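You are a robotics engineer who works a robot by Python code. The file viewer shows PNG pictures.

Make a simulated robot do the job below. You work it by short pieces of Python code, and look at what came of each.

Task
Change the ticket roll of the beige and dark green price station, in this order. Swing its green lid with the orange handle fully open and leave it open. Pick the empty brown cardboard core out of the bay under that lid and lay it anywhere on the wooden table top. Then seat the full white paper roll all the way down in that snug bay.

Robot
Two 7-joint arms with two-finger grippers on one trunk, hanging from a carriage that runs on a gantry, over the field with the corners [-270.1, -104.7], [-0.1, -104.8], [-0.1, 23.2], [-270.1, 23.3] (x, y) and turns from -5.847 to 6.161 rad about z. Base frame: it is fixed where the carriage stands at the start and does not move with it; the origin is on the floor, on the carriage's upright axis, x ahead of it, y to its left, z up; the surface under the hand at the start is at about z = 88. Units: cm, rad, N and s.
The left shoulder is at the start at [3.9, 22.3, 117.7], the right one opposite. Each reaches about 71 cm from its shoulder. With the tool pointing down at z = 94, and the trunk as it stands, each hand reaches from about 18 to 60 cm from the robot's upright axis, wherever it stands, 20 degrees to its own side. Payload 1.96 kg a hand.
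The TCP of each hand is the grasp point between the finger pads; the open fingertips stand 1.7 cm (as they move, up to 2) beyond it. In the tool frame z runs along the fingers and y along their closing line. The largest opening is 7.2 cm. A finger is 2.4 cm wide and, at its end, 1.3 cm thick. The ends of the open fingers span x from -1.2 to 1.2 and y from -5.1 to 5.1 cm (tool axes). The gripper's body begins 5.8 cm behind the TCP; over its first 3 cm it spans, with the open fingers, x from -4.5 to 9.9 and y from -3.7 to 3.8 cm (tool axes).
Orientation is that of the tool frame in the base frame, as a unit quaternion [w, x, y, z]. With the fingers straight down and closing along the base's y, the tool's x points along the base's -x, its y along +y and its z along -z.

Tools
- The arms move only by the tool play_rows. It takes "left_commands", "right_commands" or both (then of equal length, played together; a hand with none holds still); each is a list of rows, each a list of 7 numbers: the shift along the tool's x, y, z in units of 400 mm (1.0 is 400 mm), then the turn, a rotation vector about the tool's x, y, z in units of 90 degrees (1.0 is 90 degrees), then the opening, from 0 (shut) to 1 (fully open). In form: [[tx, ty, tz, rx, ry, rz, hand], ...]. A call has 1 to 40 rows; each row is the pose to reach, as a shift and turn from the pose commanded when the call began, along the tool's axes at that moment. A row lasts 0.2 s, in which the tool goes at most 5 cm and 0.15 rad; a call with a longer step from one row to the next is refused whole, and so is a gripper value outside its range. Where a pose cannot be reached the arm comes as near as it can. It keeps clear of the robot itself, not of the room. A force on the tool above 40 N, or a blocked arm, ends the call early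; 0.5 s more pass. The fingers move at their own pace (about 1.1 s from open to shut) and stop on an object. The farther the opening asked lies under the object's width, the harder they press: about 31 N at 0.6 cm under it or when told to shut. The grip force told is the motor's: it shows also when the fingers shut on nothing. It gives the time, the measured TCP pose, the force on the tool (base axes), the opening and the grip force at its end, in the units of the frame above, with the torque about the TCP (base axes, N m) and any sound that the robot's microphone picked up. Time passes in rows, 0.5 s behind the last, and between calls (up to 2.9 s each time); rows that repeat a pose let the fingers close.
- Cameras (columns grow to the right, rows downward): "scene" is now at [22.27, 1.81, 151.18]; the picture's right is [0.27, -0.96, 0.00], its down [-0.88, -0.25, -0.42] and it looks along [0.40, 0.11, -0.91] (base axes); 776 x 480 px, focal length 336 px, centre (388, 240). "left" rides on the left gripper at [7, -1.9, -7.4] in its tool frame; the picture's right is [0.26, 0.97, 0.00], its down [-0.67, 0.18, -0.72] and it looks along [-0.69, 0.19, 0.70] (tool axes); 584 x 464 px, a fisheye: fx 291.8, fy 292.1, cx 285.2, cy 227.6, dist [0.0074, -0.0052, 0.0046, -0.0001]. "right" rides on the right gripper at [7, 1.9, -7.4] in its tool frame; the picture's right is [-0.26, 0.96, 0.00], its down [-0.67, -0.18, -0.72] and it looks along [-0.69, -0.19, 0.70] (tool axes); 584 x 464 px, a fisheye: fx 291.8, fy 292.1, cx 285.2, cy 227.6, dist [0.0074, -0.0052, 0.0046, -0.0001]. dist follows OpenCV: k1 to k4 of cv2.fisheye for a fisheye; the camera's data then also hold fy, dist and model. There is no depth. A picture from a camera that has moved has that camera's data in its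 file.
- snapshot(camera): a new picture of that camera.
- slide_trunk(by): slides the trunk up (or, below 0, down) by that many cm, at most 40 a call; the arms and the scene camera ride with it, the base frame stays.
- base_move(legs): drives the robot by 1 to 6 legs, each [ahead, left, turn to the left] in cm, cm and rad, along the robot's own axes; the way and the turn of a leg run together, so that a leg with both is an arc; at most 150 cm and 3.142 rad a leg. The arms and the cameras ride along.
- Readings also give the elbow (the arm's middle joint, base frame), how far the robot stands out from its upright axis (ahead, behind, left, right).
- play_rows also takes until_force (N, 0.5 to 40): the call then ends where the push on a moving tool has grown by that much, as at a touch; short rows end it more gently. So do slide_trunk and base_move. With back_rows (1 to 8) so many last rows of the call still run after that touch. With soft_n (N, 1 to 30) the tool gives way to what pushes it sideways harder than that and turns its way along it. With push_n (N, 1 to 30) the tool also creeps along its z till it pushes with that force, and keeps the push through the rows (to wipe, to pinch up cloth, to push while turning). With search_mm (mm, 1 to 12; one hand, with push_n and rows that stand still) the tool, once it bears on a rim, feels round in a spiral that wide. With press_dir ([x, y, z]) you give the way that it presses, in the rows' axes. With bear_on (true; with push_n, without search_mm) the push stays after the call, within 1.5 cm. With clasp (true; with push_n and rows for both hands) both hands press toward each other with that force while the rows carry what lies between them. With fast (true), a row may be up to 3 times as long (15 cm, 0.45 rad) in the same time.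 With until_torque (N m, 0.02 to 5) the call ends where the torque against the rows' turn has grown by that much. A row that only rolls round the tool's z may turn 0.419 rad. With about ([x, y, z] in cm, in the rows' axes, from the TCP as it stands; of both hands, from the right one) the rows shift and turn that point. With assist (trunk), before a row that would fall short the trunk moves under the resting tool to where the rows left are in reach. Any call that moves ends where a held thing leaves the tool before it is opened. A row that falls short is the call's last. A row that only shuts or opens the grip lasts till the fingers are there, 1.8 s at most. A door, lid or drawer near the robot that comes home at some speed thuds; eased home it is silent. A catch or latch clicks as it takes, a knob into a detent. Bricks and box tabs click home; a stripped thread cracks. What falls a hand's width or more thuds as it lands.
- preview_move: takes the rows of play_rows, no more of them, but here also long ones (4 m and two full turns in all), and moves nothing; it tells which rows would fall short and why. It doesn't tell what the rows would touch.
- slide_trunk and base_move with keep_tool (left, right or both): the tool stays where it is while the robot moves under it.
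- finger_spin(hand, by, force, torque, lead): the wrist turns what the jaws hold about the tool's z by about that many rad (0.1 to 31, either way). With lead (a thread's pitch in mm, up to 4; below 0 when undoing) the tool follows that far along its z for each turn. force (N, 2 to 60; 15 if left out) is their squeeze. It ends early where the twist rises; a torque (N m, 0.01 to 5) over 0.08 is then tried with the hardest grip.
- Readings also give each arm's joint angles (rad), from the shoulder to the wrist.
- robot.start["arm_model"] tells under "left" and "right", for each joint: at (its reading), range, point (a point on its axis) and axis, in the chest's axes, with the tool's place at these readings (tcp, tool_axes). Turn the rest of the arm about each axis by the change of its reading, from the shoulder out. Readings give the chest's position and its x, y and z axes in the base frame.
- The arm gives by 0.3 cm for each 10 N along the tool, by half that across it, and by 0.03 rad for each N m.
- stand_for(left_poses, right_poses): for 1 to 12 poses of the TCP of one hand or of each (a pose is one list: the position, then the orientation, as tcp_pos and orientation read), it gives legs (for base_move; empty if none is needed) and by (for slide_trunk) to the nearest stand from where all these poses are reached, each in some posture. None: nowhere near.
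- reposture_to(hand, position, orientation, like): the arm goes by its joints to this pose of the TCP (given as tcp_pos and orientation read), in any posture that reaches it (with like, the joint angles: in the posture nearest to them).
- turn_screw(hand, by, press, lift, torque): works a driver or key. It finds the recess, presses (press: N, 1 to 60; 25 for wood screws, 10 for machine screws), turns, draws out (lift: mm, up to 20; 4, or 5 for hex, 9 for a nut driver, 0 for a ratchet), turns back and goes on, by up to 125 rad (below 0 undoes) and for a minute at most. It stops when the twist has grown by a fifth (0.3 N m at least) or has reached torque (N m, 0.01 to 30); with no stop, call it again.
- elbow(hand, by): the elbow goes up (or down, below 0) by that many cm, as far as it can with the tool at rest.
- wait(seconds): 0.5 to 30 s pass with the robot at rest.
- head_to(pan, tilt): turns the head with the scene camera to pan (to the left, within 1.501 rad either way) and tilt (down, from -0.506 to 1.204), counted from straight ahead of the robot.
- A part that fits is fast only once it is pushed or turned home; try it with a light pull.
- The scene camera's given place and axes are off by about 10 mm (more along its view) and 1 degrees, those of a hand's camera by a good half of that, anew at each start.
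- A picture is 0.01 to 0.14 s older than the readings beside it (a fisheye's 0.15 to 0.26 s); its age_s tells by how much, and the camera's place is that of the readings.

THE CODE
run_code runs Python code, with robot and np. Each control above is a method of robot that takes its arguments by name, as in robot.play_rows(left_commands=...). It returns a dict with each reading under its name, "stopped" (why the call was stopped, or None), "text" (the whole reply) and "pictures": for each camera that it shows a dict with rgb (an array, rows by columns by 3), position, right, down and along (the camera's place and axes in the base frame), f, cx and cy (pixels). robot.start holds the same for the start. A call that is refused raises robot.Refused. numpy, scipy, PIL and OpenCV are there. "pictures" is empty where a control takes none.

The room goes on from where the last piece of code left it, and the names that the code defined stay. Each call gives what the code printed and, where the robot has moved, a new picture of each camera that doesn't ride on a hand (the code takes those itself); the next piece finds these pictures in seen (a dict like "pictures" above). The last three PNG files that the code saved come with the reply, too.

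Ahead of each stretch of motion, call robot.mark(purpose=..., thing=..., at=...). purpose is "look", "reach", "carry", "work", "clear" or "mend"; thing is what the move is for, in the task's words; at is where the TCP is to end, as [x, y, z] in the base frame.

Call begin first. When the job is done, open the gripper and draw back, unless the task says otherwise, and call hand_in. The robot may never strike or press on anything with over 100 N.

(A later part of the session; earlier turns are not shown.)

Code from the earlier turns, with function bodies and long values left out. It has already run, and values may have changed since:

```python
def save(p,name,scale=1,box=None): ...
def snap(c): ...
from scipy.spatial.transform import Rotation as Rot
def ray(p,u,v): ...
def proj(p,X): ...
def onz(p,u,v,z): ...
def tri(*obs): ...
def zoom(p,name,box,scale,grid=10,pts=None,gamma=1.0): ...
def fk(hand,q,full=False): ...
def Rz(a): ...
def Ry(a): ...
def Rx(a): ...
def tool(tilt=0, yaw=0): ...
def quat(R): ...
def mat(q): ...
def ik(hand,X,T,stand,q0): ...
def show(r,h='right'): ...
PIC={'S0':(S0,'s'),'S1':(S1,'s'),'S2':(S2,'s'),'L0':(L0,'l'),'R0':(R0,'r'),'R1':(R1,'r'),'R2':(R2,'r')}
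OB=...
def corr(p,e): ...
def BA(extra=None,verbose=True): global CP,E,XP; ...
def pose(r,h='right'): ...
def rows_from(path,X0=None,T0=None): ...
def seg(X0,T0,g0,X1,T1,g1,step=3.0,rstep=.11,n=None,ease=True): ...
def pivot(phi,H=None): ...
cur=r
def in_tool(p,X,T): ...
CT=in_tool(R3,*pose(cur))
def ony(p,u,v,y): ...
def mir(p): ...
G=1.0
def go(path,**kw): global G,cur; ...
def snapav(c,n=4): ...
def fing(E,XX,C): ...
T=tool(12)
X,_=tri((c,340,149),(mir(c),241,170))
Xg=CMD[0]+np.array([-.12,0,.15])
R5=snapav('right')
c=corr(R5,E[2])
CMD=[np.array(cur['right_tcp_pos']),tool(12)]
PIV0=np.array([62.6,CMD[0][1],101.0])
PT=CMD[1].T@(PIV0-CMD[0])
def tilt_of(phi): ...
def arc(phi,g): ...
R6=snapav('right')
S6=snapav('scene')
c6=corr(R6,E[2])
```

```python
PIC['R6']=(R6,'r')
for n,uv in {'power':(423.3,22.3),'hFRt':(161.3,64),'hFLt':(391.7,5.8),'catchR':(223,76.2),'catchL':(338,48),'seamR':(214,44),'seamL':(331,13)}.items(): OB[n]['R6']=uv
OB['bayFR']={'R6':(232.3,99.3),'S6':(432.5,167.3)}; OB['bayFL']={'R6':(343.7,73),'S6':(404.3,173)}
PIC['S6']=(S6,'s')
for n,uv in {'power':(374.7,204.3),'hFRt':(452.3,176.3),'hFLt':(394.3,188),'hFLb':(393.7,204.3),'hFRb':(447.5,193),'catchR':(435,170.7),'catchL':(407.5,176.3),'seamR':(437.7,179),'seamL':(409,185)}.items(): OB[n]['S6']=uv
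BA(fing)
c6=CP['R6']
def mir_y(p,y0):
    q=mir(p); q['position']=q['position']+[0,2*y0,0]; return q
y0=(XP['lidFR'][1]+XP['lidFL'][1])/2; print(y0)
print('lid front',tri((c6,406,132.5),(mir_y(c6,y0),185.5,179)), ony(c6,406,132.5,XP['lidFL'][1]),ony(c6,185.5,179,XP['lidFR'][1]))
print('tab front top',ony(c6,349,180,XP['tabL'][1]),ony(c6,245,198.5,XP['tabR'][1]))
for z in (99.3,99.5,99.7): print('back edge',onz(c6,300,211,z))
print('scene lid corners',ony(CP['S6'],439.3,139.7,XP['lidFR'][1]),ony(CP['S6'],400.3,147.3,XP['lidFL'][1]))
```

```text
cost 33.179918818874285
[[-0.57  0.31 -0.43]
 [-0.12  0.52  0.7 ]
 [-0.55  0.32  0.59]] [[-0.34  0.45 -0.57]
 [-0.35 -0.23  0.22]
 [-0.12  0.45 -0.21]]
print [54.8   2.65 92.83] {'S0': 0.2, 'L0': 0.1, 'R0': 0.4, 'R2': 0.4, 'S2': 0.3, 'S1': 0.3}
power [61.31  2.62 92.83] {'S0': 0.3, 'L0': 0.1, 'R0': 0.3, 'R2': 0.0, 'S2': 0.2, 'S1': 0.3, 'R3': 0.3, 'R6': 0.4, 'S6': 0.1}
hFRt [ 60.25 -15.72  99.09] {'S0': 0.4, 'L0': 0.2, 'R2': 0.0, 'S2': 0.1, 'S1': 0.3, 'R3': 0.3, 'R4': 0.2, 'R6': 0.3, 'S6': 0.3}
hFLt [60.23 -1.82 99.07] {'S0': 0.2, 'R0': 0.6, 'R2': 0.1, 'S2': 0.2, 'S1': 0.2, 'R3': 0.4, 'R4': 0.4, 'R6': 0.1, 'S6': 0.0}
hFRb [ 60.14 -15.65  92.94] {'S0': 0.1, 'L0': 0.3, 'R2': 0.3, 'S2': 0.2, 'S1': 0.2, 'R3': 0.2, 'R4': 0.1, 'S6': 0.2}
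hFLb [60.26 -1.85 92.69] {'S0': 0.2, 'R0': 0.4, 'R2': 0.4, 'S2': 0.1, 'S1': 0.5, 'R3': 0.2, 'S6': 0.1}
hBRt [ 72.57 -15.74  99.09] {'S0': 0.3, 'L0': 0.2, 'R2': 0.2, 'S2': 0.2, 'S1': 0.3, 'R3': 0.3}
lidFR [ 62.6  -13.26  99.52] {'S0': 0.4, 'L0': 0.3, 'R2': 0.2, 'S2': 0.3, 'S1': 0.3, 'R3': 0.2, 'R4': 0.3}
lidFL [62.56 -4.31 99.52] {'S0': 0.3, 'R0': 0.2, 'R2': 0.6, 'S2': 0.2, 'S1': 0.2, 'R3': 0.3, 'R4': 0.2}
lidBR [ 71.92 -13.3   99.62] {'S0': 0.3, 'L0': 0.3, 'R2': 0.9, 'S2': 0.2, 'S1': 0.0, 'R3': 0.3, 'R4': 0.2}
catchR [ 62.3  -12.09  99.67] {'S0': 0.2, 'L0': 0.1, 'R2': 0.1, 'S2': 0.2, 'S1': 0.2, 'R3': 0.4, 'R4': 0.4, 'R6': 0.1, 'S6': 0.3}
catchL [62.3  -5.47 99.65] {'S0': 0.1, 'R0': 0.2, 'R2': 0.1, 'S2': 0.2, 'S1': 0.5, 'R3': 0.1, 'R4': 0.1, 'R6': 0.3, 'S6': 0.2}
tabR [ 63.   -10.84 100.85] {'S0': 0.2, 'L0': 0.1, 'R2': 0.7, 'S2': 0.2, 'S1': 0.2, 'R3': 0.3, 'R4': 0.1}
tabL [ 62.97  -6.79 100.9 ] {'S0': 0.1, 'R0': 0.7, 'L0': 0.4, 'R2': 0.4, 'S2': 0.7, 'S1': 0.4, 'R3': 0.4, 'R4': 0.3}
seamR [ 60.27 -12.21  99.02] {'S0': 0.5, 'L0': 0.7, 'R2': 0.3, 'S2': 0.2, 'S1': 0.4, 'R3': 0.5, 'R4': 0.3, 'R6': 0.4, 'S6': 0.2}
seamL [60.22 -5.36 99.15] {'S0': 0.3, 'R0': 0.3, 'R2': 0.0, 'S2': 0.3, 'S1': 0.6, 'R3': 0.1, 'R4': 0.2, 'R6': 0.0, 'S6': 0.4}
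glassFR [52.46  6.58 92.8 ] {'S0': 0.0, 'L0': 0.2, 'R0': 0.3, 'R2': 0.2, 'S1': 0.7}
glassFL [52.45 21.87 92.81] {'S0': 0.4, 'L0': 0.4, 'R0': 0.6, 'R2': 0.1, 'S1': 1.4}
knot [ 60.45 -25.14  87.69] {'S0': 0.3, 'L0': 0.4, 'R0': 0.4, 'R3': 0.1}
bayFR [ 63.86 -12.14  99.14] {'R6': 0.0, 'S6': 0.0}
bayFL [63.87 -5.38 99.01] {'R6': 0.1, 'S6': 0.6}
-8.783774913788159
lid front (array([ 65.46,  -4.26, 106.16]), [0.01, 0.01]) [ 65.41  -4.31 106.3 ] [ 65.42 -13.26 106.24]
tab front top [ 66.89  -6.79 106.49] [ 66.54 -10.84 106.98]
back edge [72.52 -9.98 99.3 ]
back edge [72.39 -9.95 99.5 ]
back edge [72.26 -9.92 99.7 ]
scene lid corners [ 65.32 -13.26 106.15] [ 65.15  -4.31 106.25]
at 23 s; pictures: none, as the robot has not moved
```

```python
CMD=[np.array(cur['right_tcp_pos']),tool(-9.2)]
HINGE=np.array([71.9,CMD[0][1]-.06,99.75]); P45=CMD[0]+CMD[1]@PT+[0,-.06,0]
PIV0=HINGE+Ry(np.radians(-45))@(P45-HINGE); print(PIV0)
G=3.8/7.2
robot.mark(purpose='work',thing='green lid with the orange handle',at=list(map(float,arc(88,G)[0])))
r=go([arc(p,G) for p in (47,51,57,63,69,75,81,86,88)],until_force=12)
R7=snapav('right'); save(R7,'r.png',2); S7=snapav('scene'); zoom(S7,'s.png',(370,90,480,220),8,gamma=.7)
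```

```text
[ 62.54  -8.95 100.79]
stopped: None | t 26.5 | pos [73.12, -8.74, 110.29] q [-0.016, -0.002, 1.0, 0.0] F [-0.8, -1.1, -1.7] M [-0.01, 0.0, -0.01] w 4.0 g 7.9
   joints [2.199, 0.983, -0.602, 0.555, -0.288, -1.372, 0.218] elbow [46.92, -8.83, 130.92] base [0.04, 0.03, 1.034] chest [-0.18, 0.02, 125.17]
    ["right joints allow a turn about the tool's z of: [3.491, -3.491]"]
at 26 s; pictures: scene, r.png, s.png
```

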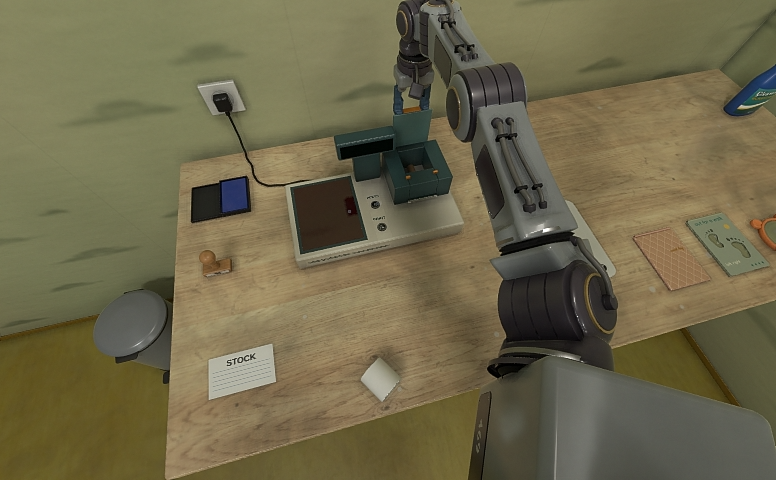

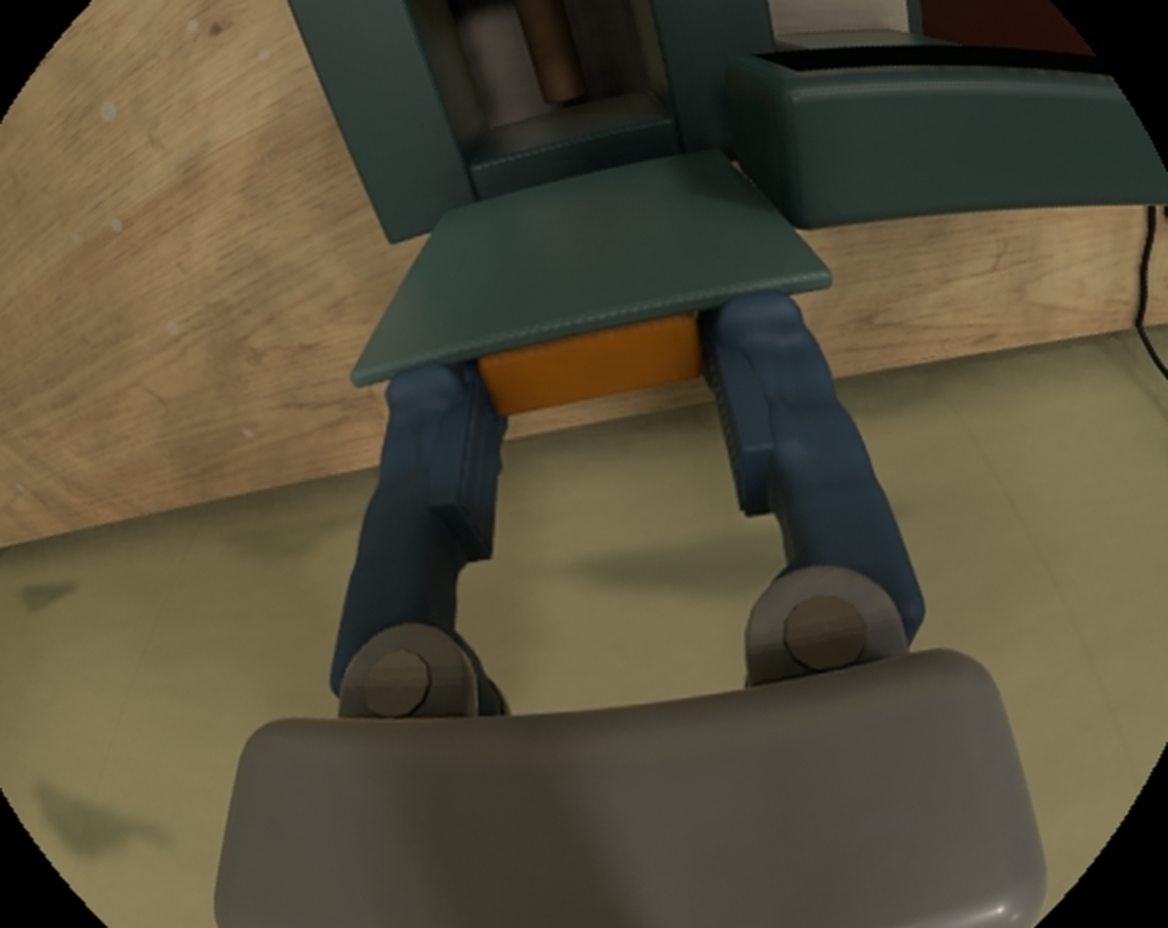

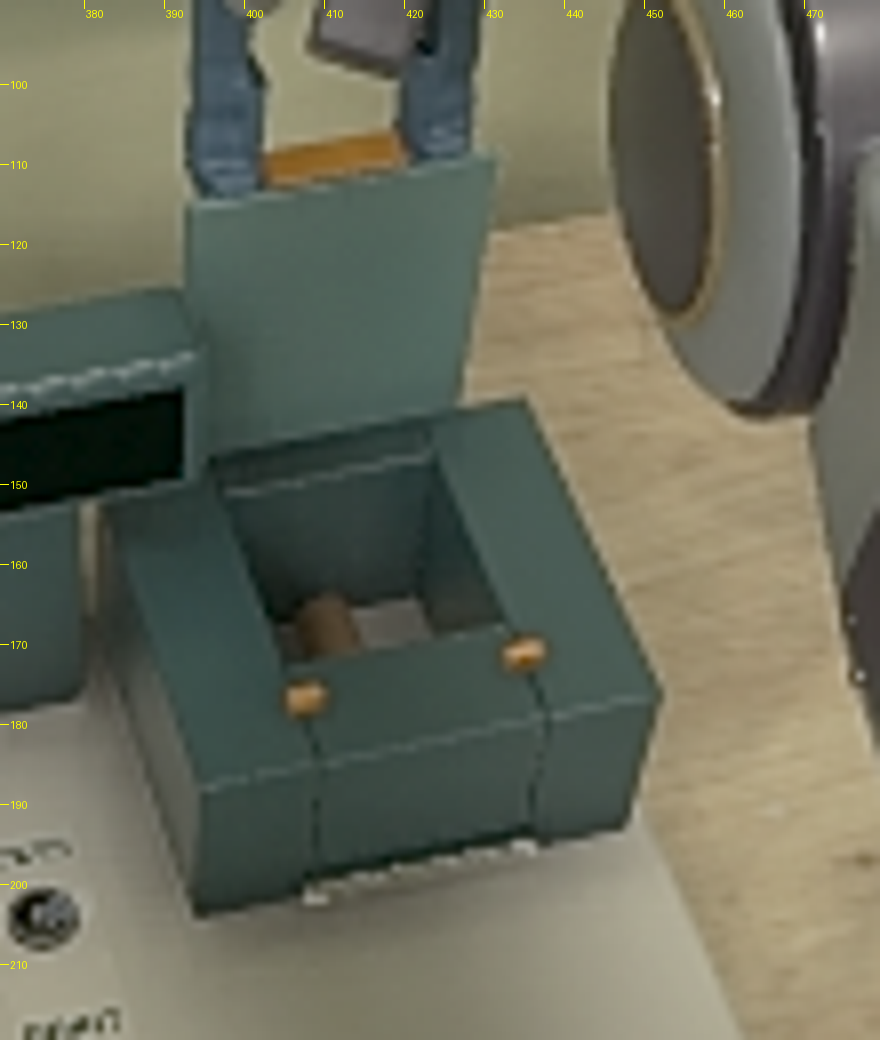

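```python
path=[arc(p,G) for p in (90,93,96,99,102,105,108,111,114,117,120)]
print(robot.preview_move(right_commands=rows_from(path))['text'])
robot.mark(purpose='work',thing='green lid with the orange handle',at=list(map(float,arc(110,G)[0])))
r=go(path,until_force=4.5)
for p in path: print(p[0])
R8=snapav('right'); save(R8,'r.png',2); S8=snapav('scene'); zoom(S8,'s.png',(370,90,480,220),8,gamma=.7)
```

```text
right hand would fall short: row 9, 10, 11 (row 9: the arm is stretched; short by 0.3 cm and 0.0 rad; no clear posture reaches the last pose from here; it does with the tool turned by [0.0, -0.262, 0.0] rad about the base axes; with assist the robot looks for a place from which the rows are in reach)
stopped: stopped in row 8 (right hand): the force on the tool changed by as much as was asked; the commanded pose now lies on the row's line, as far along as the tool got | t 28.6 | pos [75.53, -8.88, 109.77] q [0.038, -0.004, 0.999, -0.003] F [0.0, -3.8, -1.8] M [0.0, 0.0, -0.07] w 4.0 g 7.9
   joints [2.059, 1.016, -0.483, 0.419, -0.232, -1.321, 0.176] elbow [46.99, -8.72, 129.11] base [0.04, 0.03, 1.034] chest [-0.17, 0.01, 125.17]
    ["right joints allow a turn about the tool's z of: [3.491, -3.316]", "stopped in row 8 (right hand): the force on the tool changed by as much as was asked; the commanded pose now lies on the row's line, as far along as the tool got"]
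[ 73.16  -8.95 110.27]
[ 73.63  -8.95 110.2 ]
[ 74.09  -8.95 110.11]
[ 74.55  -8.95 110.  ]
[ 75.    -8.95 109.86]
[ 75.44  -8.95 109.69]
[ 75.88  -8.95 109.5 ]
[ 76.3   -8.95 109.29]
[ 76.71  -8.95 109.05]
[ 77.11  -8.95 108.79]
[ 77.49  -8.95 108.51]
at 29 s; pictures: scene, r.png, s.png
```

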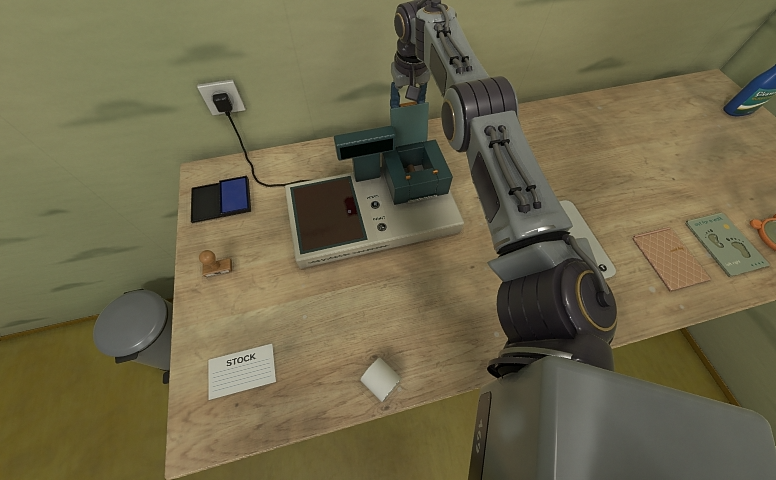

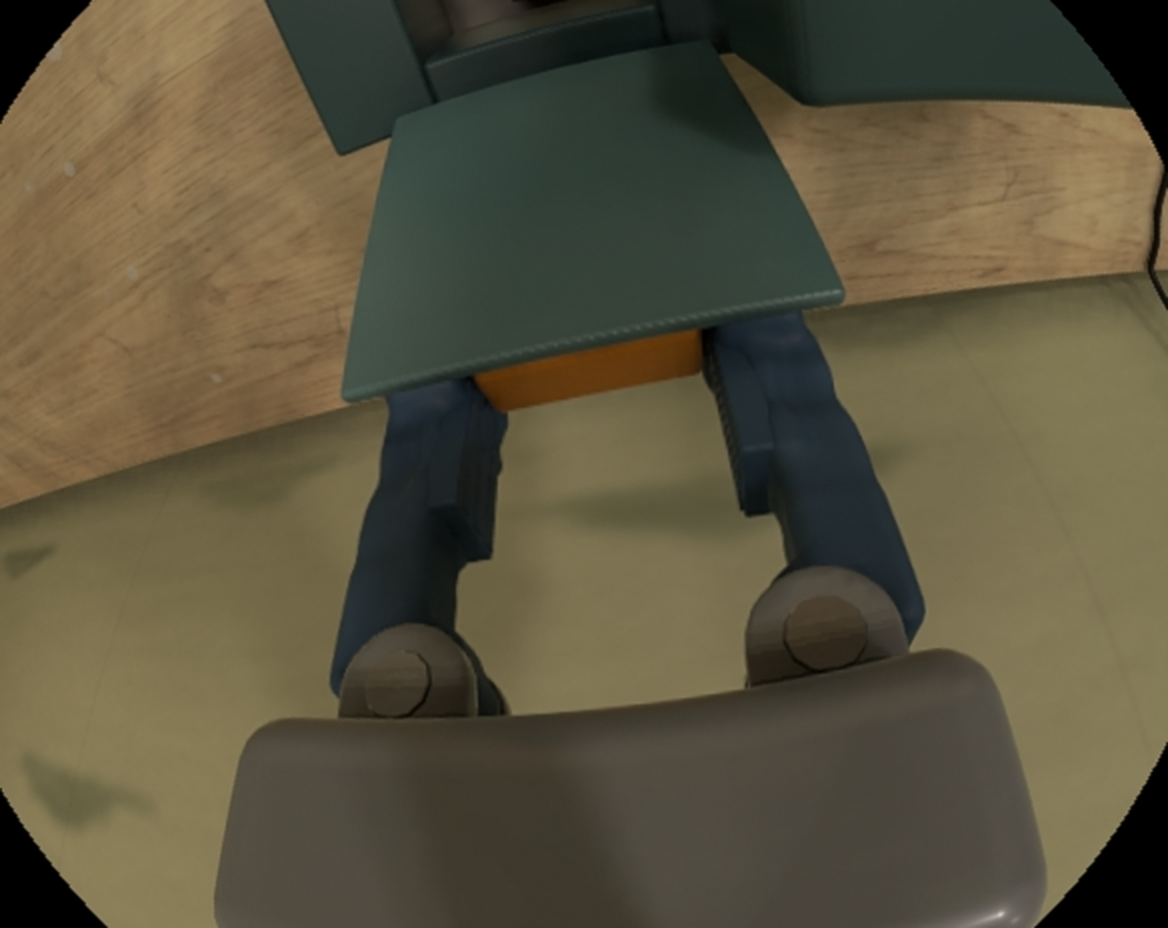

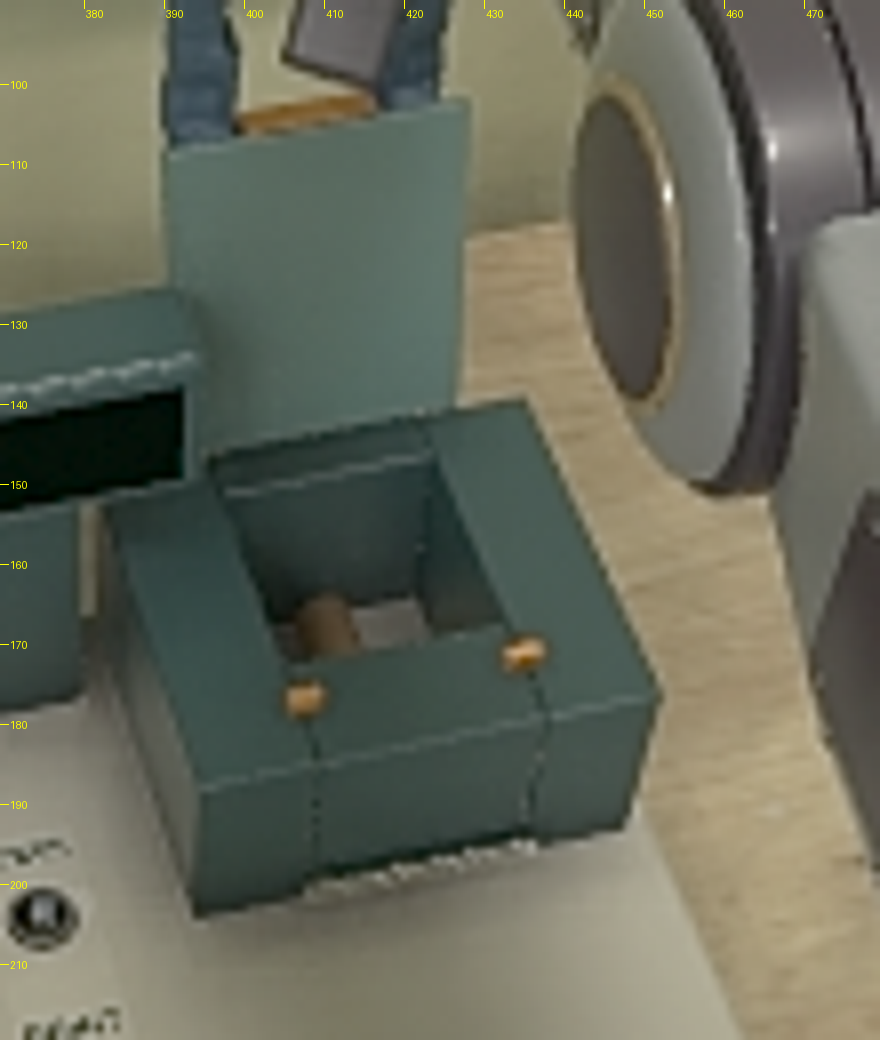

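```python
for Rk,pts in ((R7,[(415.5,139),(176,188.5),(360,74.5),(222,106)]),(R8,[(422,146.5),(171,197),(355,20),(198,58.5)])):
    c=corr(Rk,E[2])
    a=ony(c,*pts[0],-4.31);b=ony(c,*pts[1],-13.26);d=ony(c,*pts[2],-4.31);e=ony(c,*pts[3],-13.26)
    t,_=tri((c,*pts[0]),(mir_y(c,y0),*pts[1])); bb,_=tri((c,*pts[2]),(mir_y(c,y0),*pts[3]))
    top=(a+b)/2;bot=(d+e)/2
    print(a,b,d,e,t,bb,'angle',np.degrees(np.arctan2(top[2]-bot[2],-(top[0]-bot[0]))))
```

```text
[ 71.9   -4.31 109.18] [ 71.94 -13.26 109.01] [ 72.01  -4.31 100.19] [ 72.18 -13.26  99.49] [ 72.08  -4.18 108.83] [72.48 -4.   98.51] angle 88.94703355558886
[ 74.31  -4.31 108.98] [ 74.31 -13.26 108.96] [71.89 -4.31 99.94] [ 71.87 -13.26  99.85] [ 74.32  -4.3  108.95] [71.91 -4.28 99.77] angle 104.97285137053572
at 29 s; pictures: none, as the robot has not moved
```

```python
X1,T1=pose(cur); CMD=[X1,tool(4.4)]
P1=X1+CMD[1]@PT; H1=HINGE.copy()
def arc2(d,tl):
    T=tool(tl); return (H1+Ry(np.radians(d))@(P1-H1)+[0,-.08,0]-T@PT,T,G)
path=[arc2(d,4.4+.6*d) for d in (1,2,3,4,5,6)]
print(robot.preview_move(right_commands=rows_from(path))['text'])
r=go(path,until_force=6)
for p in path: print(p[0])
R9=snapav('right'); save(R9,'r.png',2)
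```

```text
every row is in reach
stopped: stopped in row 4 (right hand): the force on the tool changed by as much as was asked; the commanded pose now lies on the row's line, as far along as the tool got | t 29.9 | pos [75.65, -8.76, 109.49] q [0.052, -0.004, 0.999, 0.0] F [-1.0, -1.1, -2.5] M [-0.01, -0.03, 0.01] w 4.0 g 7.7
   joints [2.136, 0.993, -0.579, 0.513, -0.284, -1.237, 0.215] elbow [46.85, -8.86, 130.1] base [0.04, 0.04, 1.034] chest [-0.19, 0.04, 125.17]
    ["right joints allow a turn about the tool's z of: [3.491, -3.491]", "stopped in row 4 (right hand): the force on the tool changed by as much as was asked; the commanded pose now lies on the row's line, as far along as the tool got"]
[ 75.67  -8.96 109.71]
[ 75.81  -8.96 109.64]
[ 75.95  -8.96 109.58]
[ 76.09  -8.96 109.51]
[ 76.23  -8.96 109.43]
[ 76.36  -8.96 109.36]
at 30 s; pictures: scene, r.png
```

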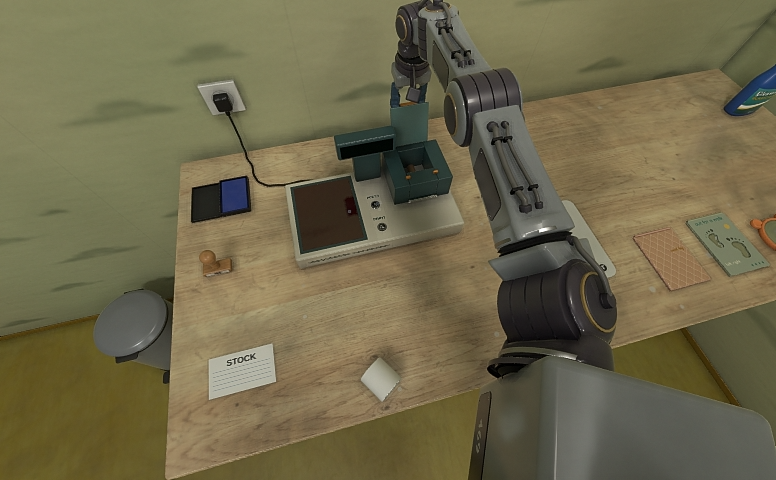

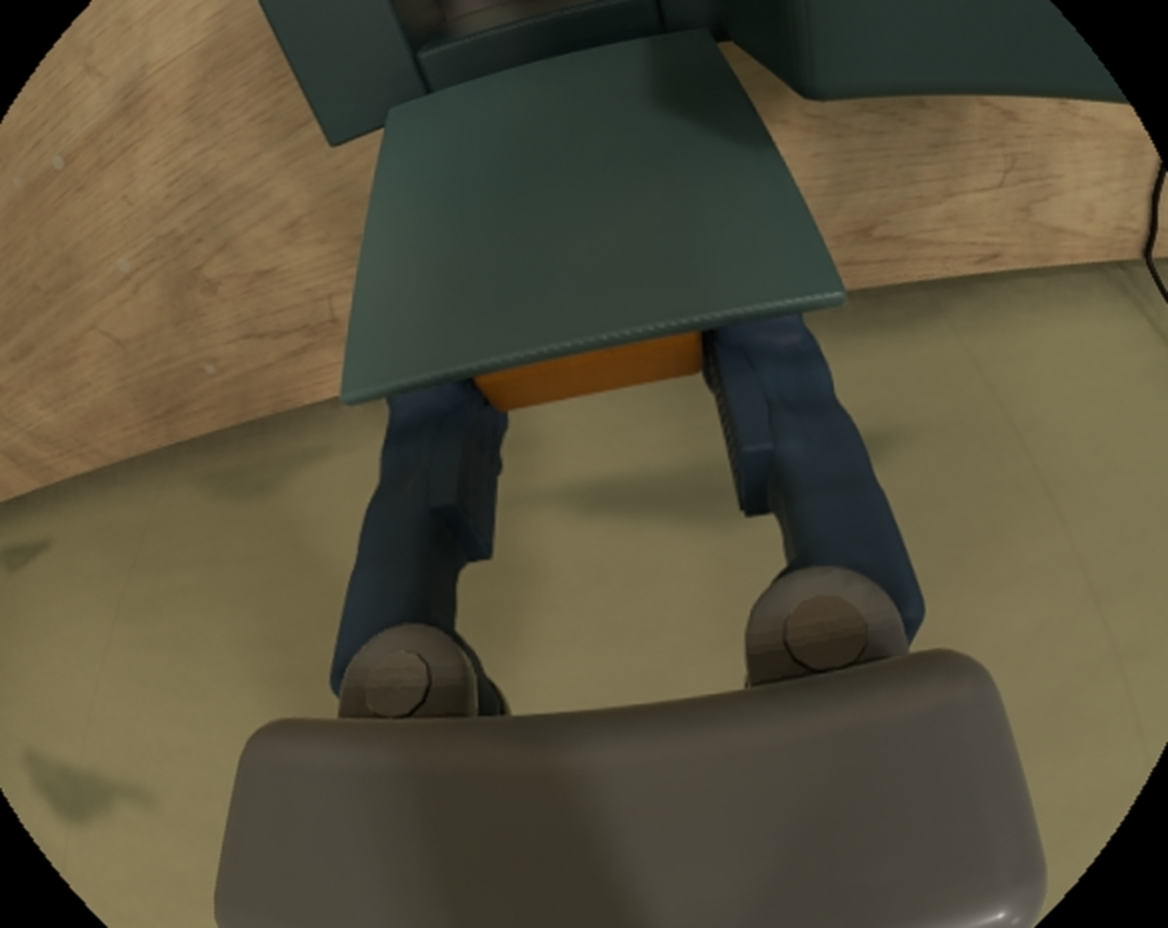

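```python
S9=snapav('scene')
print(np.abs(S9['rgb'][95:145,388:432].astype(int)-S8['rgb'][95:145,388:432]).mean())
c7=corr(R7,E[2])
zoom(c7,'r.png',(180,0,380,130),7,gamma=.45)
zoom(S9,'s.png',(390,138,445,182),20,grid=5,gamma=.5)
zoom(S9,'s2.png',(350,345,412,410),16,grid=5,gamma=1)
```

```text
3.194090909090909
at 30 s; pictures: r.png, s.png, s2.png
```

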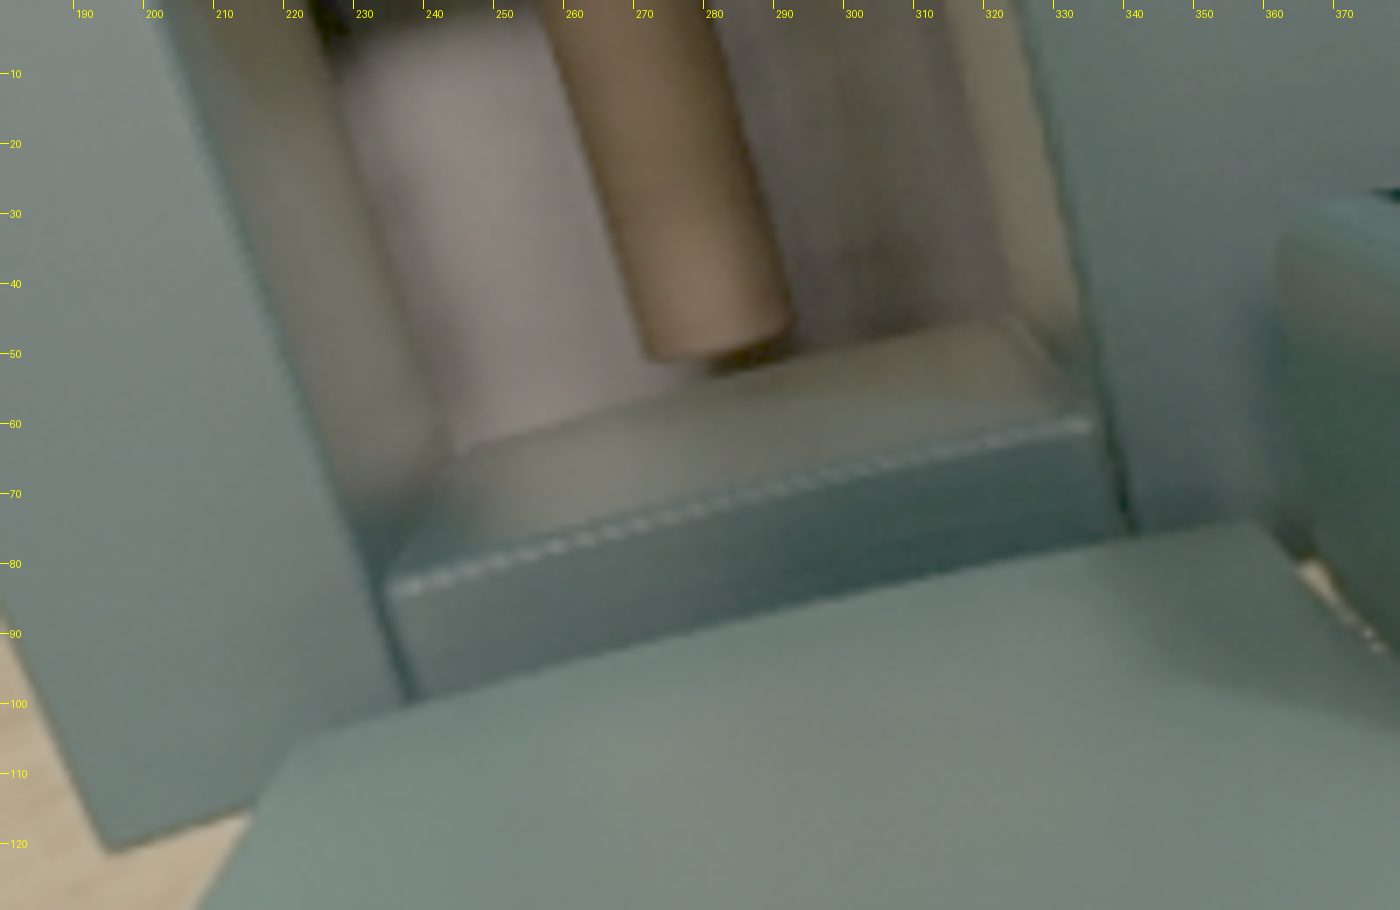

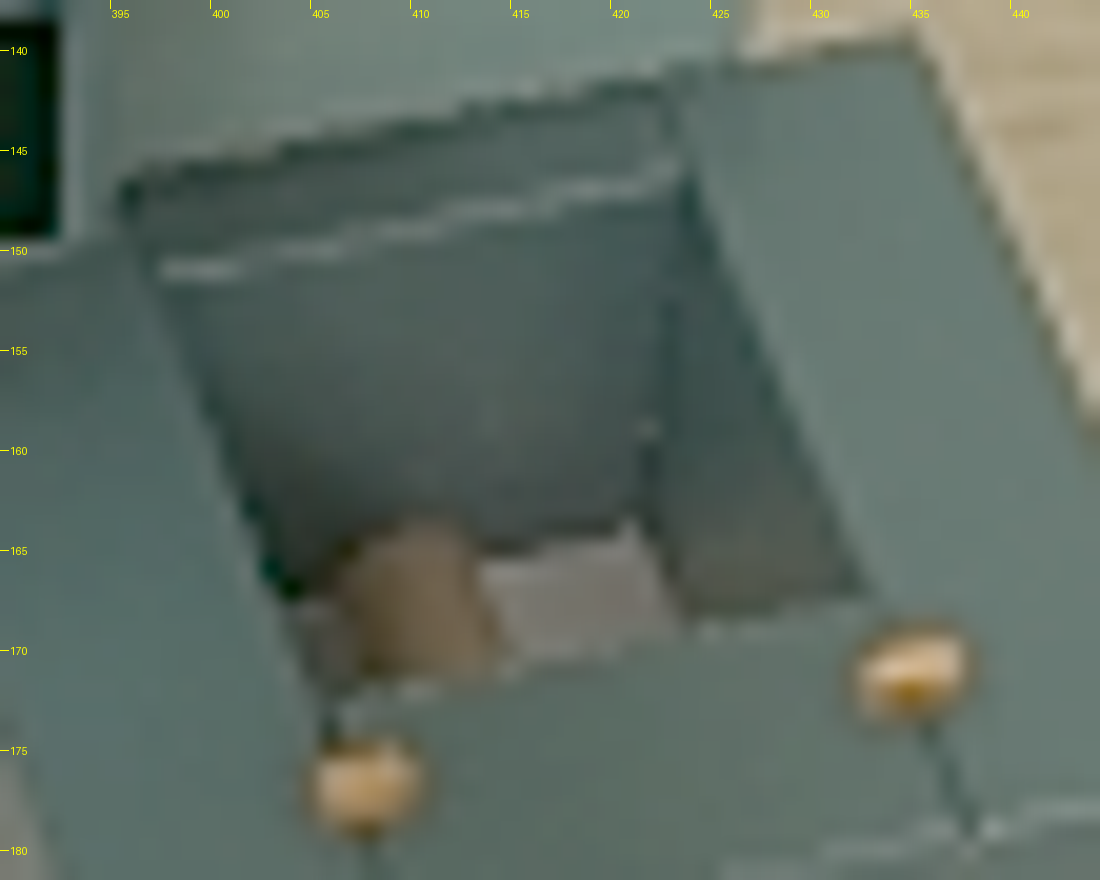

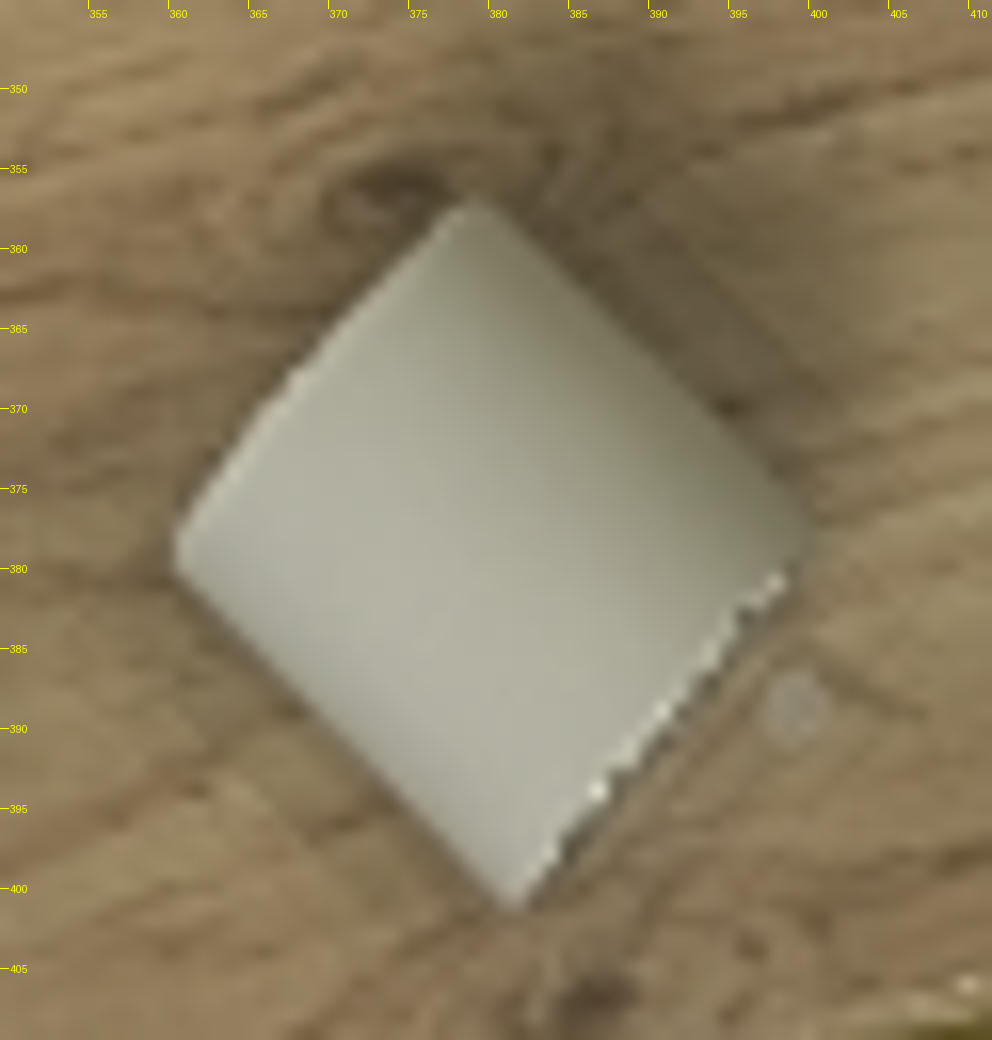

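```python
PIC['R7']=(R7,'r')
OB['hBRt']['R7']=(195,121.5); OB['hBRt']['S6']=(435.5,139.3)
OB['bayBR']={'R7':(234.5,84),'S6':(423.7,145.7)}; OB['bayBL']={'R7':(336.3,59.7),'S6':(397.2,151.2)}
OB['bayBRb']={'R7':(244.5,64.7),'S6':(421.3,163.5)}
BA(fing,verbose=False)
for n in ('hFRt','hFLt','hBRt','bayFR','bayFL','bayBR','bayBL','bayBRb','power','knot'): print(n,XP[n])
c7=CP['R7'];c6=CP['R6']
zf=92.85
for rr in (.8,):
    print('core R7',[onz(c7,*uv,zf+rr) for uv in [(271.5,50),(293.3,45),(256.3,0),(280.7,0)]])
    print('core R6',[onz(c6,*uv,zf+rr) for uv in [(281,89),(305,84),(295.5,145),(315.7,141)]])
print('floor corners',onz(c7,322.5,44.5,zf),onz(c7,244.5,64.7,zf),onz(c6,251.5,96,zf),onz(c6,334,77,zf))
cs=CP['S6']
for z in (90.4,):
    Q=[onz(cs,*uv,z) for uv in [(379,356.3),(401,378),(381.7,402),(359.7,379.3)]]; print(Q,[np.linalg.norm(Q[i]-Q[(i+1)%4]) for i in range(4)],np.mean(Q,0))
    Q=[onz(CP['S0'],*uv,z) for uv in [(317.7,353.7),(349.5,344.5),(357.5,378.5),(324.5,388)]]; print(Q,[np.linalg.norm(Q[i]-Q[(i+1)%4]) for i in range(4)],np.mean(Q,0))
```

```text
hFRt [ 60.33 -15.73  99.02]
hFLt [60.29 -1.8  99.01]
hBRt [ 72.73 -15.75  99.  ]
bayFR [ 63.93 -12.12  99.13]
bayFL [63.93 -5.36 98.97]
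bayBR [ 71.   -12.11  99.19]
bayBL [71.08 -5.49 98.91]
bayBRb [ 71.03 -12.29  92.81]
power [61.38  2.66 92.76]
knot [ 60.54 -25.15  87.64]
core R7 [array([70.3 , -9.71, 93.65]), array([70.33, -7.96, 93.65]), array([66.01, -9.71, 93.65]), array([66.51, -7.97, 93.65])]
core R6 [array([64.92, -9.65, 93.65]), array([64.95, -7.77, 93.65]), array([69.76, -9.66, 93.65]), array([69.77, -7.96, 93.65])]
floor corners [70.92 -5.66 92.85] [ 71.03 -12.28  92.85] [ 64.99 -12.17  92.85] [64.97 -5.42 92.85]
[array([27.25, 10.14, 90.4 ]), array([22.31,  7.04, 90.4 ]), array([19.23, 11.63, 90.4 ]), array([24.09, 14.73, 90.4 ])] [np.float64(5.833268662284449), np.float64(5.531615109843036), np.float64(5.760558713089585), np.float64(5.568408768814772)] [23.22 10.88 90.4 ]
[array([24.09, 14.82, 90.4 ]), array([27.08, 10.07, 90.4 ]), array([22.26,  7.  , 90.4 ]), array([19.34, 11.78, 90.4 ])] [np.float64(5.615379304818108), np.float64(5.712881461554696), np.float64(5.604589492130586), np.float64(5.638863232294493)] [23.19 10.92 90.4 ]
at 30 s; pictures: none, as the robot has not moved
```

```python
c=corr(CT,E[2])
def onx(p,u,v,x):
    o,d=ray(p,u,v); return o+d*(x-o[0])/d[0]
a=R9['rgb'].astype(int)
blue=(a[...,2]>a[...,0]+5)&(a[...,2]>a[...,1]-4)
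for v in range(165,345,12):
    us=np.where(blue[v,300:480])[0]; ul=np.where(blue[v,150:300])[0]
    print(v, (300+us.max(),onx(c,300+us.max()+.5,v,.6)) if len(us) else None, (150+ul.min(),onx(c,150+ul.min()-.5,v,.6)) if len(ul) else None)
print('discs',onx(c,450,316,.65),onx(c,375,316,.65),onx(c,412,283,.65),onx(c,170,345,.65),onx(c,200,312,.65))
zoom(R9,'r.png',(140,130,490,380),4,grid=20,gamma=.55)
zoom(S7,'s.png',(380,55,445,120),16,grid=5,gamma=.6)
```

```text
165 (np.int64(403), array([0.6 , 3.8 , 0.65])) None
177 (np.int64(410), array([ 0.6 ,  3.82, -0.04])) None
189 (np.int64(414), array([ 0.6 ,  3.75, -0.63])) None
201 (np.int64(417), array([ 0.6 ,  3.67, -1.17])) (np.int64(195), array([ 0.6 , -3.95,  1.06]))
213 (np.int64(426), array([ 0.6 ,  3.76, -1.71])) (np.int64(195), array([ 0.6 , -3.76,  0.32]))
225 (np.int64(431), array([ 0.6 ,  3.75, -2.17])) (np.int64(193), array([ 0.6 , -3.68, -0.31]))
237 (np.int64(435), array([ 0.6 ,  3.71, -2.6 ])) (np.int64(192), array([ 0.6 , -3.57, -0.9 ]))
249 (np.int64(441), array([ 0.6 ,  3.74, -3.02])) (np.int64(188), array([ 0.6 , -3.6 , -1.42]))
261 (np.int64(446), array([ 0.6 ,  3.74, -3.4 ])) (np.int64(184), array([ 0.6 , -3.63, -1.91]))
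273 (np.int64(450), array([ 0.6 ,  3.72, -3.76])) (np.int64(181), array([ 0.6 , -3.62, -2.37]))
285 (np.int64(455), array([ 0.6 ,  3.73, -4.1 ])) (np.int64(178), array([ 0.6 , -3.62, -2.81]))
297 (np.int64(459), array([ 0.6 ,  3.72, -4.43])) (np.int64(175), array([ 0.6 , -3.62, -3.23]))
309 (np.int64(459), array([ 0.6 ,  3.62, -4.72])) (np.int64(172), array([ 0.6 , -3.62, -3.62]))
321 None (np.int64(170), array([ 0.6 , -3.59, -4.  ]))
333 None (np.int64(168), array([ 0.6 , -3.57, -4.37]))
discs [ 0.65  3.34 -4.85] [ 0.65  1.7  -4.48] [ 0.65  2.7  -3.83] [ 0.65 -3.37 -4.75] [ 0.65 -2.62 -3.81]
at 30 s; pictures: r.png, s.png
```

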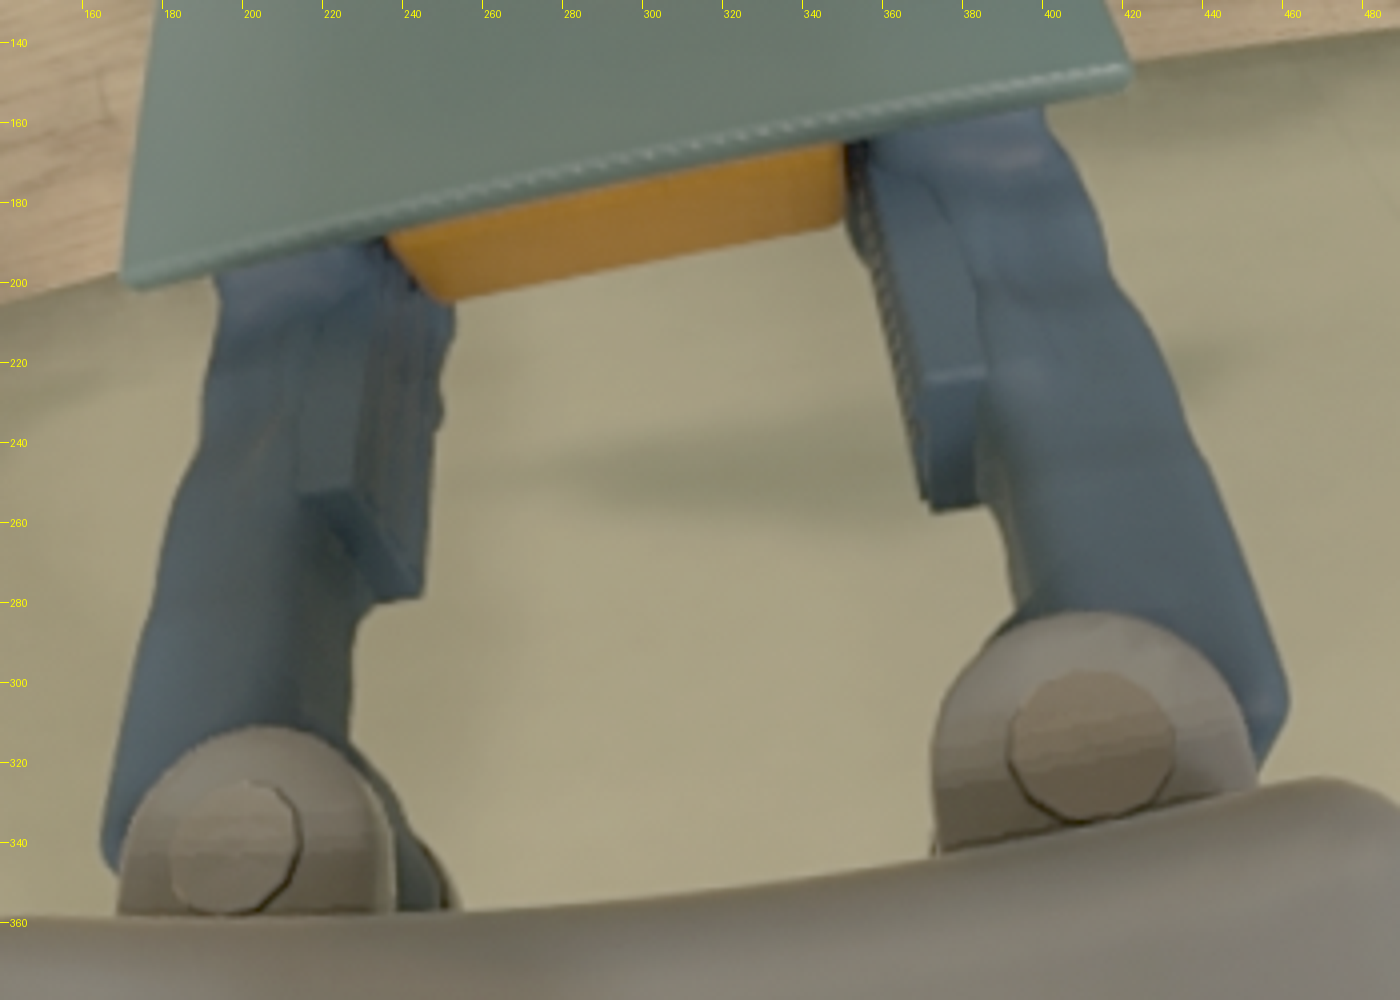

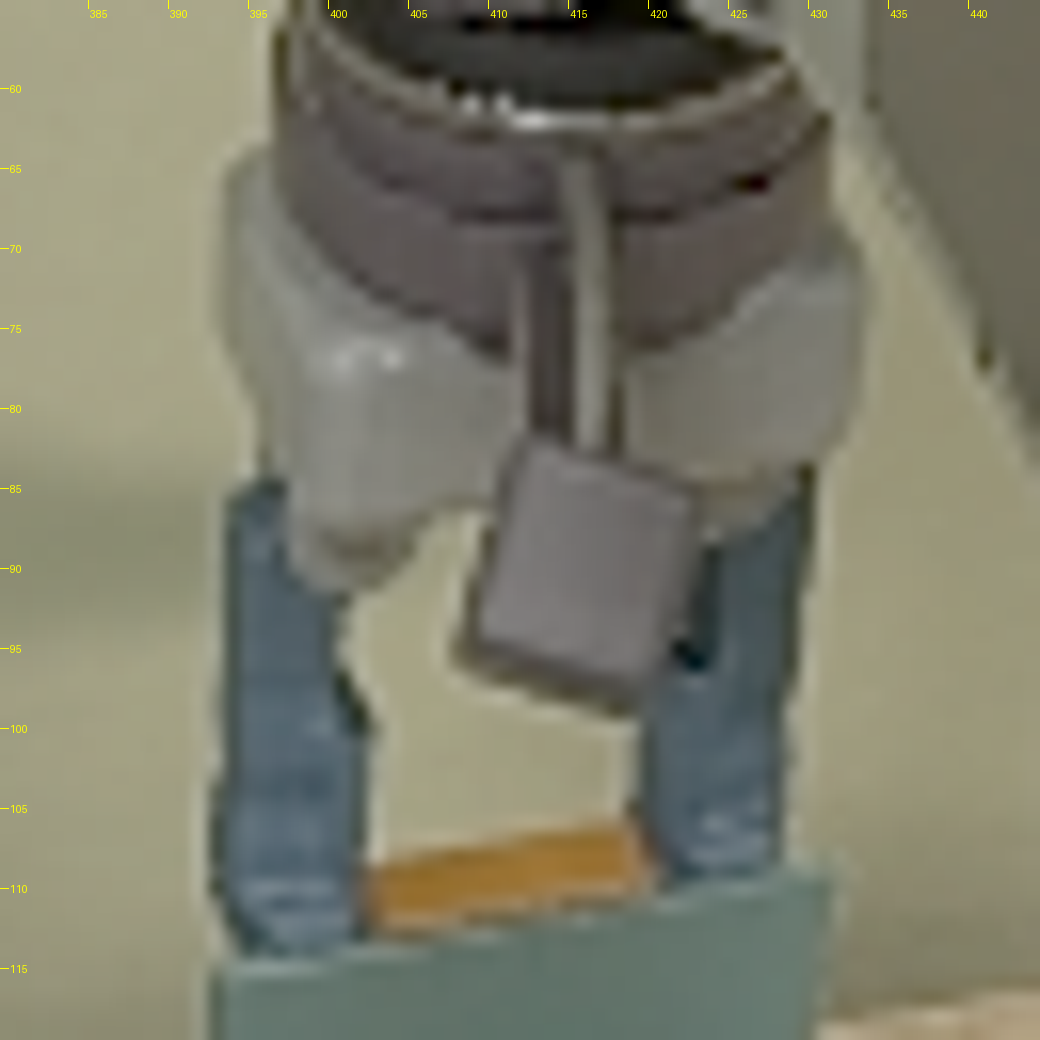

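```python
c=corr(CT,E[2])
print('pad top near',tri((c,370.5,224.5),(mir(c),227.5,250.5)))
print('pad top far',tri((c,369.5,254),(mir(c),245,277.5)))
print('pad near edge lower R',onx(c,358,180,.69),'L',onx(c,231,215,.69))
print('knuckle outer',tri((c,462,305),(mir(c),164.5,340)))
print('tab top front corner',tri((c,351,185),(mir(c),252,204.5)))
# scene silhouettes at S7
cs=corr(S7,E[0]); cs=dict(CP['S6']); cs['rgb']=S7['rgb']
a=S7['rgb'].astype(float); br=a[...,2]-a[...,0]
Xt=np.array([73.12,-8.74,110.29]); 
def side(u,v):
    o,d=ray(cs,u,v); n=np.cross(d,[0,0,1.]); n/=np.linalg.norm(n)
    t=((Xt-o)[:2]@d[:2])/(d[:2]@d[:2]); return -(Xt-o)@n,(o+t*d)[2]-Xt[2]
L_=[];R_=[]
lum=a[...,0]
for v in range(84,111,2):
    row=lum[v]; bg=row[388:391].mean(); fg=row[394:396].min(); th=(bg+fg)/2
    u=[x+(row[x]-th)/(row[x]-row[x+1]) for x in range(389,397) if row[x]>=th>row[x+1]]
    bg=row[432:435].mean(); fg=row[426:430].min(); th=(bg+fg)/2
    u2=[x+(row[x]-th)/(row[x]-row[x+1]) for x in range(425,433) if row[x]<th<=row[x+1]]
    print(v,np.round(side(u[0],v),2) if u else None,np.round(side(u2[-1],v),2) if u2 else None)
print('lid',side(392.7,115),side(431.3,109), 8.95*np.cos(np.radians(19.6)))
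```

```text
pad top near (array([ 0.62,  2.1 , -1.78]), [0.01, 0.01])
pad top far (array([-0.6,  2. , -1.9]), [0.05, 0.05])
pad near edge lower R [0.69 2.11 0.17] L [ 0.69 -2.16 -0.32]
knuckle outer (array([ 0.35,  3.82, -4.5 ]), [0.03, 0.03])
tab top front corner (array([-0.44,  1.96,  1.38]), [0.0, 0.0])
84 [-3.6   4.75] [3.66 5.32]
86 [-3.89  4.29] [3.65 4.86]
88 [-3.91  3.82] [3.7  4.41]
90 [-3.9   3.35] [3.71 3.94]
92 [-3.9   2.87] [3.64 3.46]
94 [-3.88  2.39] [3.69 2.99]
96 [-3.89  1.9 ] [3.73 2.51]
98 [-3.92  1.4 ] [3.68 2.01]
100 [-3.88  0.9 ] [3.68 1.52]
102 [-3.83  0.39] [3.82 1.04]
104 [-3.99 -0.12] [3.78 0.52]
106 [-4.01 -0.64] [3.81 0.02]
108 [-4.   -1.17] [ 3.88 -0.49]
110 [-3.99 -1.7 ] [ 4.62 -0.87]
lid (np.float64(-3.9142095276172464), np.float64(-3.0622071145332654)) (np.float64(4.521265969562752), np.float64(-0.6294454287673972)) 8.431414202446305
at 30 s; pictures: none, as the robot has not moved
```

```python
from scipy.interpolate import PchipInterpolator
def flow(wps,step=3.0,rstep=.11,ease=True,n=None):
    # wps: list of (X,tilt,yaw,g) incl. start; smooth path through them
    V=np.array([np.r_[X,tl,yw,g] for X,tl,yw,g in wps],float)
    d=[max(np.linalg.norm(V[i+1,:3]-V[i,:3])/step,np.linalg.norm(Rot.from_matrix(tool(*V[i,3:5]).T@tool(*V[i+1,3:5])).as_rotvec())/rstep,.3) for i in range(len(V)-1)]
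    s=np.r_[0,np.cumsum(d)]; f=PchipInterpolator(s,V)
    if n is None: n=int(np.ceil(s[-1]*(1.25 if ease else 1)))+1
    t=np.linspace(0,1,n+1)[1:]
    if ease:
        a=.2; v=1/(1-a)
        t=np.where(t<a,v*t*t/(2*a),np.where(t>1-a,1-v*(1-t)**2/(2*a),v*(t-a/2)))
    return [(w[:3],tool(w[3],w[4]),float(np.clip(w[5],0,1))) for w in f(t*s[-1])]
def steps(path):
    P=[(CMD[0],CMD[1],0)]+path
    return max(np.linalg.norm(P[i+1][0]-P[i][0]) for i in range(len(path))),max(np.linalg.norm(Rot.from_matrix(P[i][1].T@P[i+1][1]).as_rotvec()) for i in range(len(path))),len(path)
X1=np.array(cur['right_tcp_pos']); CMD=[X1,tool(6)]
g5=5.0/7.2
path=[(X1,tool(6),g5)]+flow([(X1,6,0,g5),(X1+[.7,0,1.8],10,0,g5),(X1+[.2,0,3.3],10,3,g5),([70.5,-8.76,112.3],4,25,4.4/7.2),([67.4,-8.76,108.5],0,45,4/7.2),([67.3,-8.76,104.5],0,47,4/7.2)],step=2.2)
print(steps(path)); pv=robot.preview_move(right_commands=rows_from(path))['text']; print(pv)
for p in path: print(p[0],round(p[2]*7.2,1))
```

```text
(np.float64(1.9012037837876976), np.float64(0.12287591154698209), 15)
every row is in reach
[ 75.65  -8.76 109.49] 5.0
[ 75.89  -8.76 109.82] 5.0
[ 76.31  -8.76 110.83] 5.0
[ 75.97  -8.76 112.7 ] 5.0
[ 74.93  -8.76 112.76] 4.9
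[ 73.48  -8.76 112.67] 4.8
[ 71.93  -8.76 112.52] 4.6
[ 70.59  -8.76 112.32] 4.4
[ 69.47  -8.76 111.81] 4.3
[ 68.37  -8.76 110.76] 4.1
[ 67.59  -8.76 109.39] 4.0
[ 67.37  -8.76 107.89] 4.0
[ 67.32  -8.76 106.13] 4.0
[ 67.3   -8.76 104.92] 4.0
[ 67.3   -8.76 104.5 ] 4.0
at 30 s; pictures: scene
```

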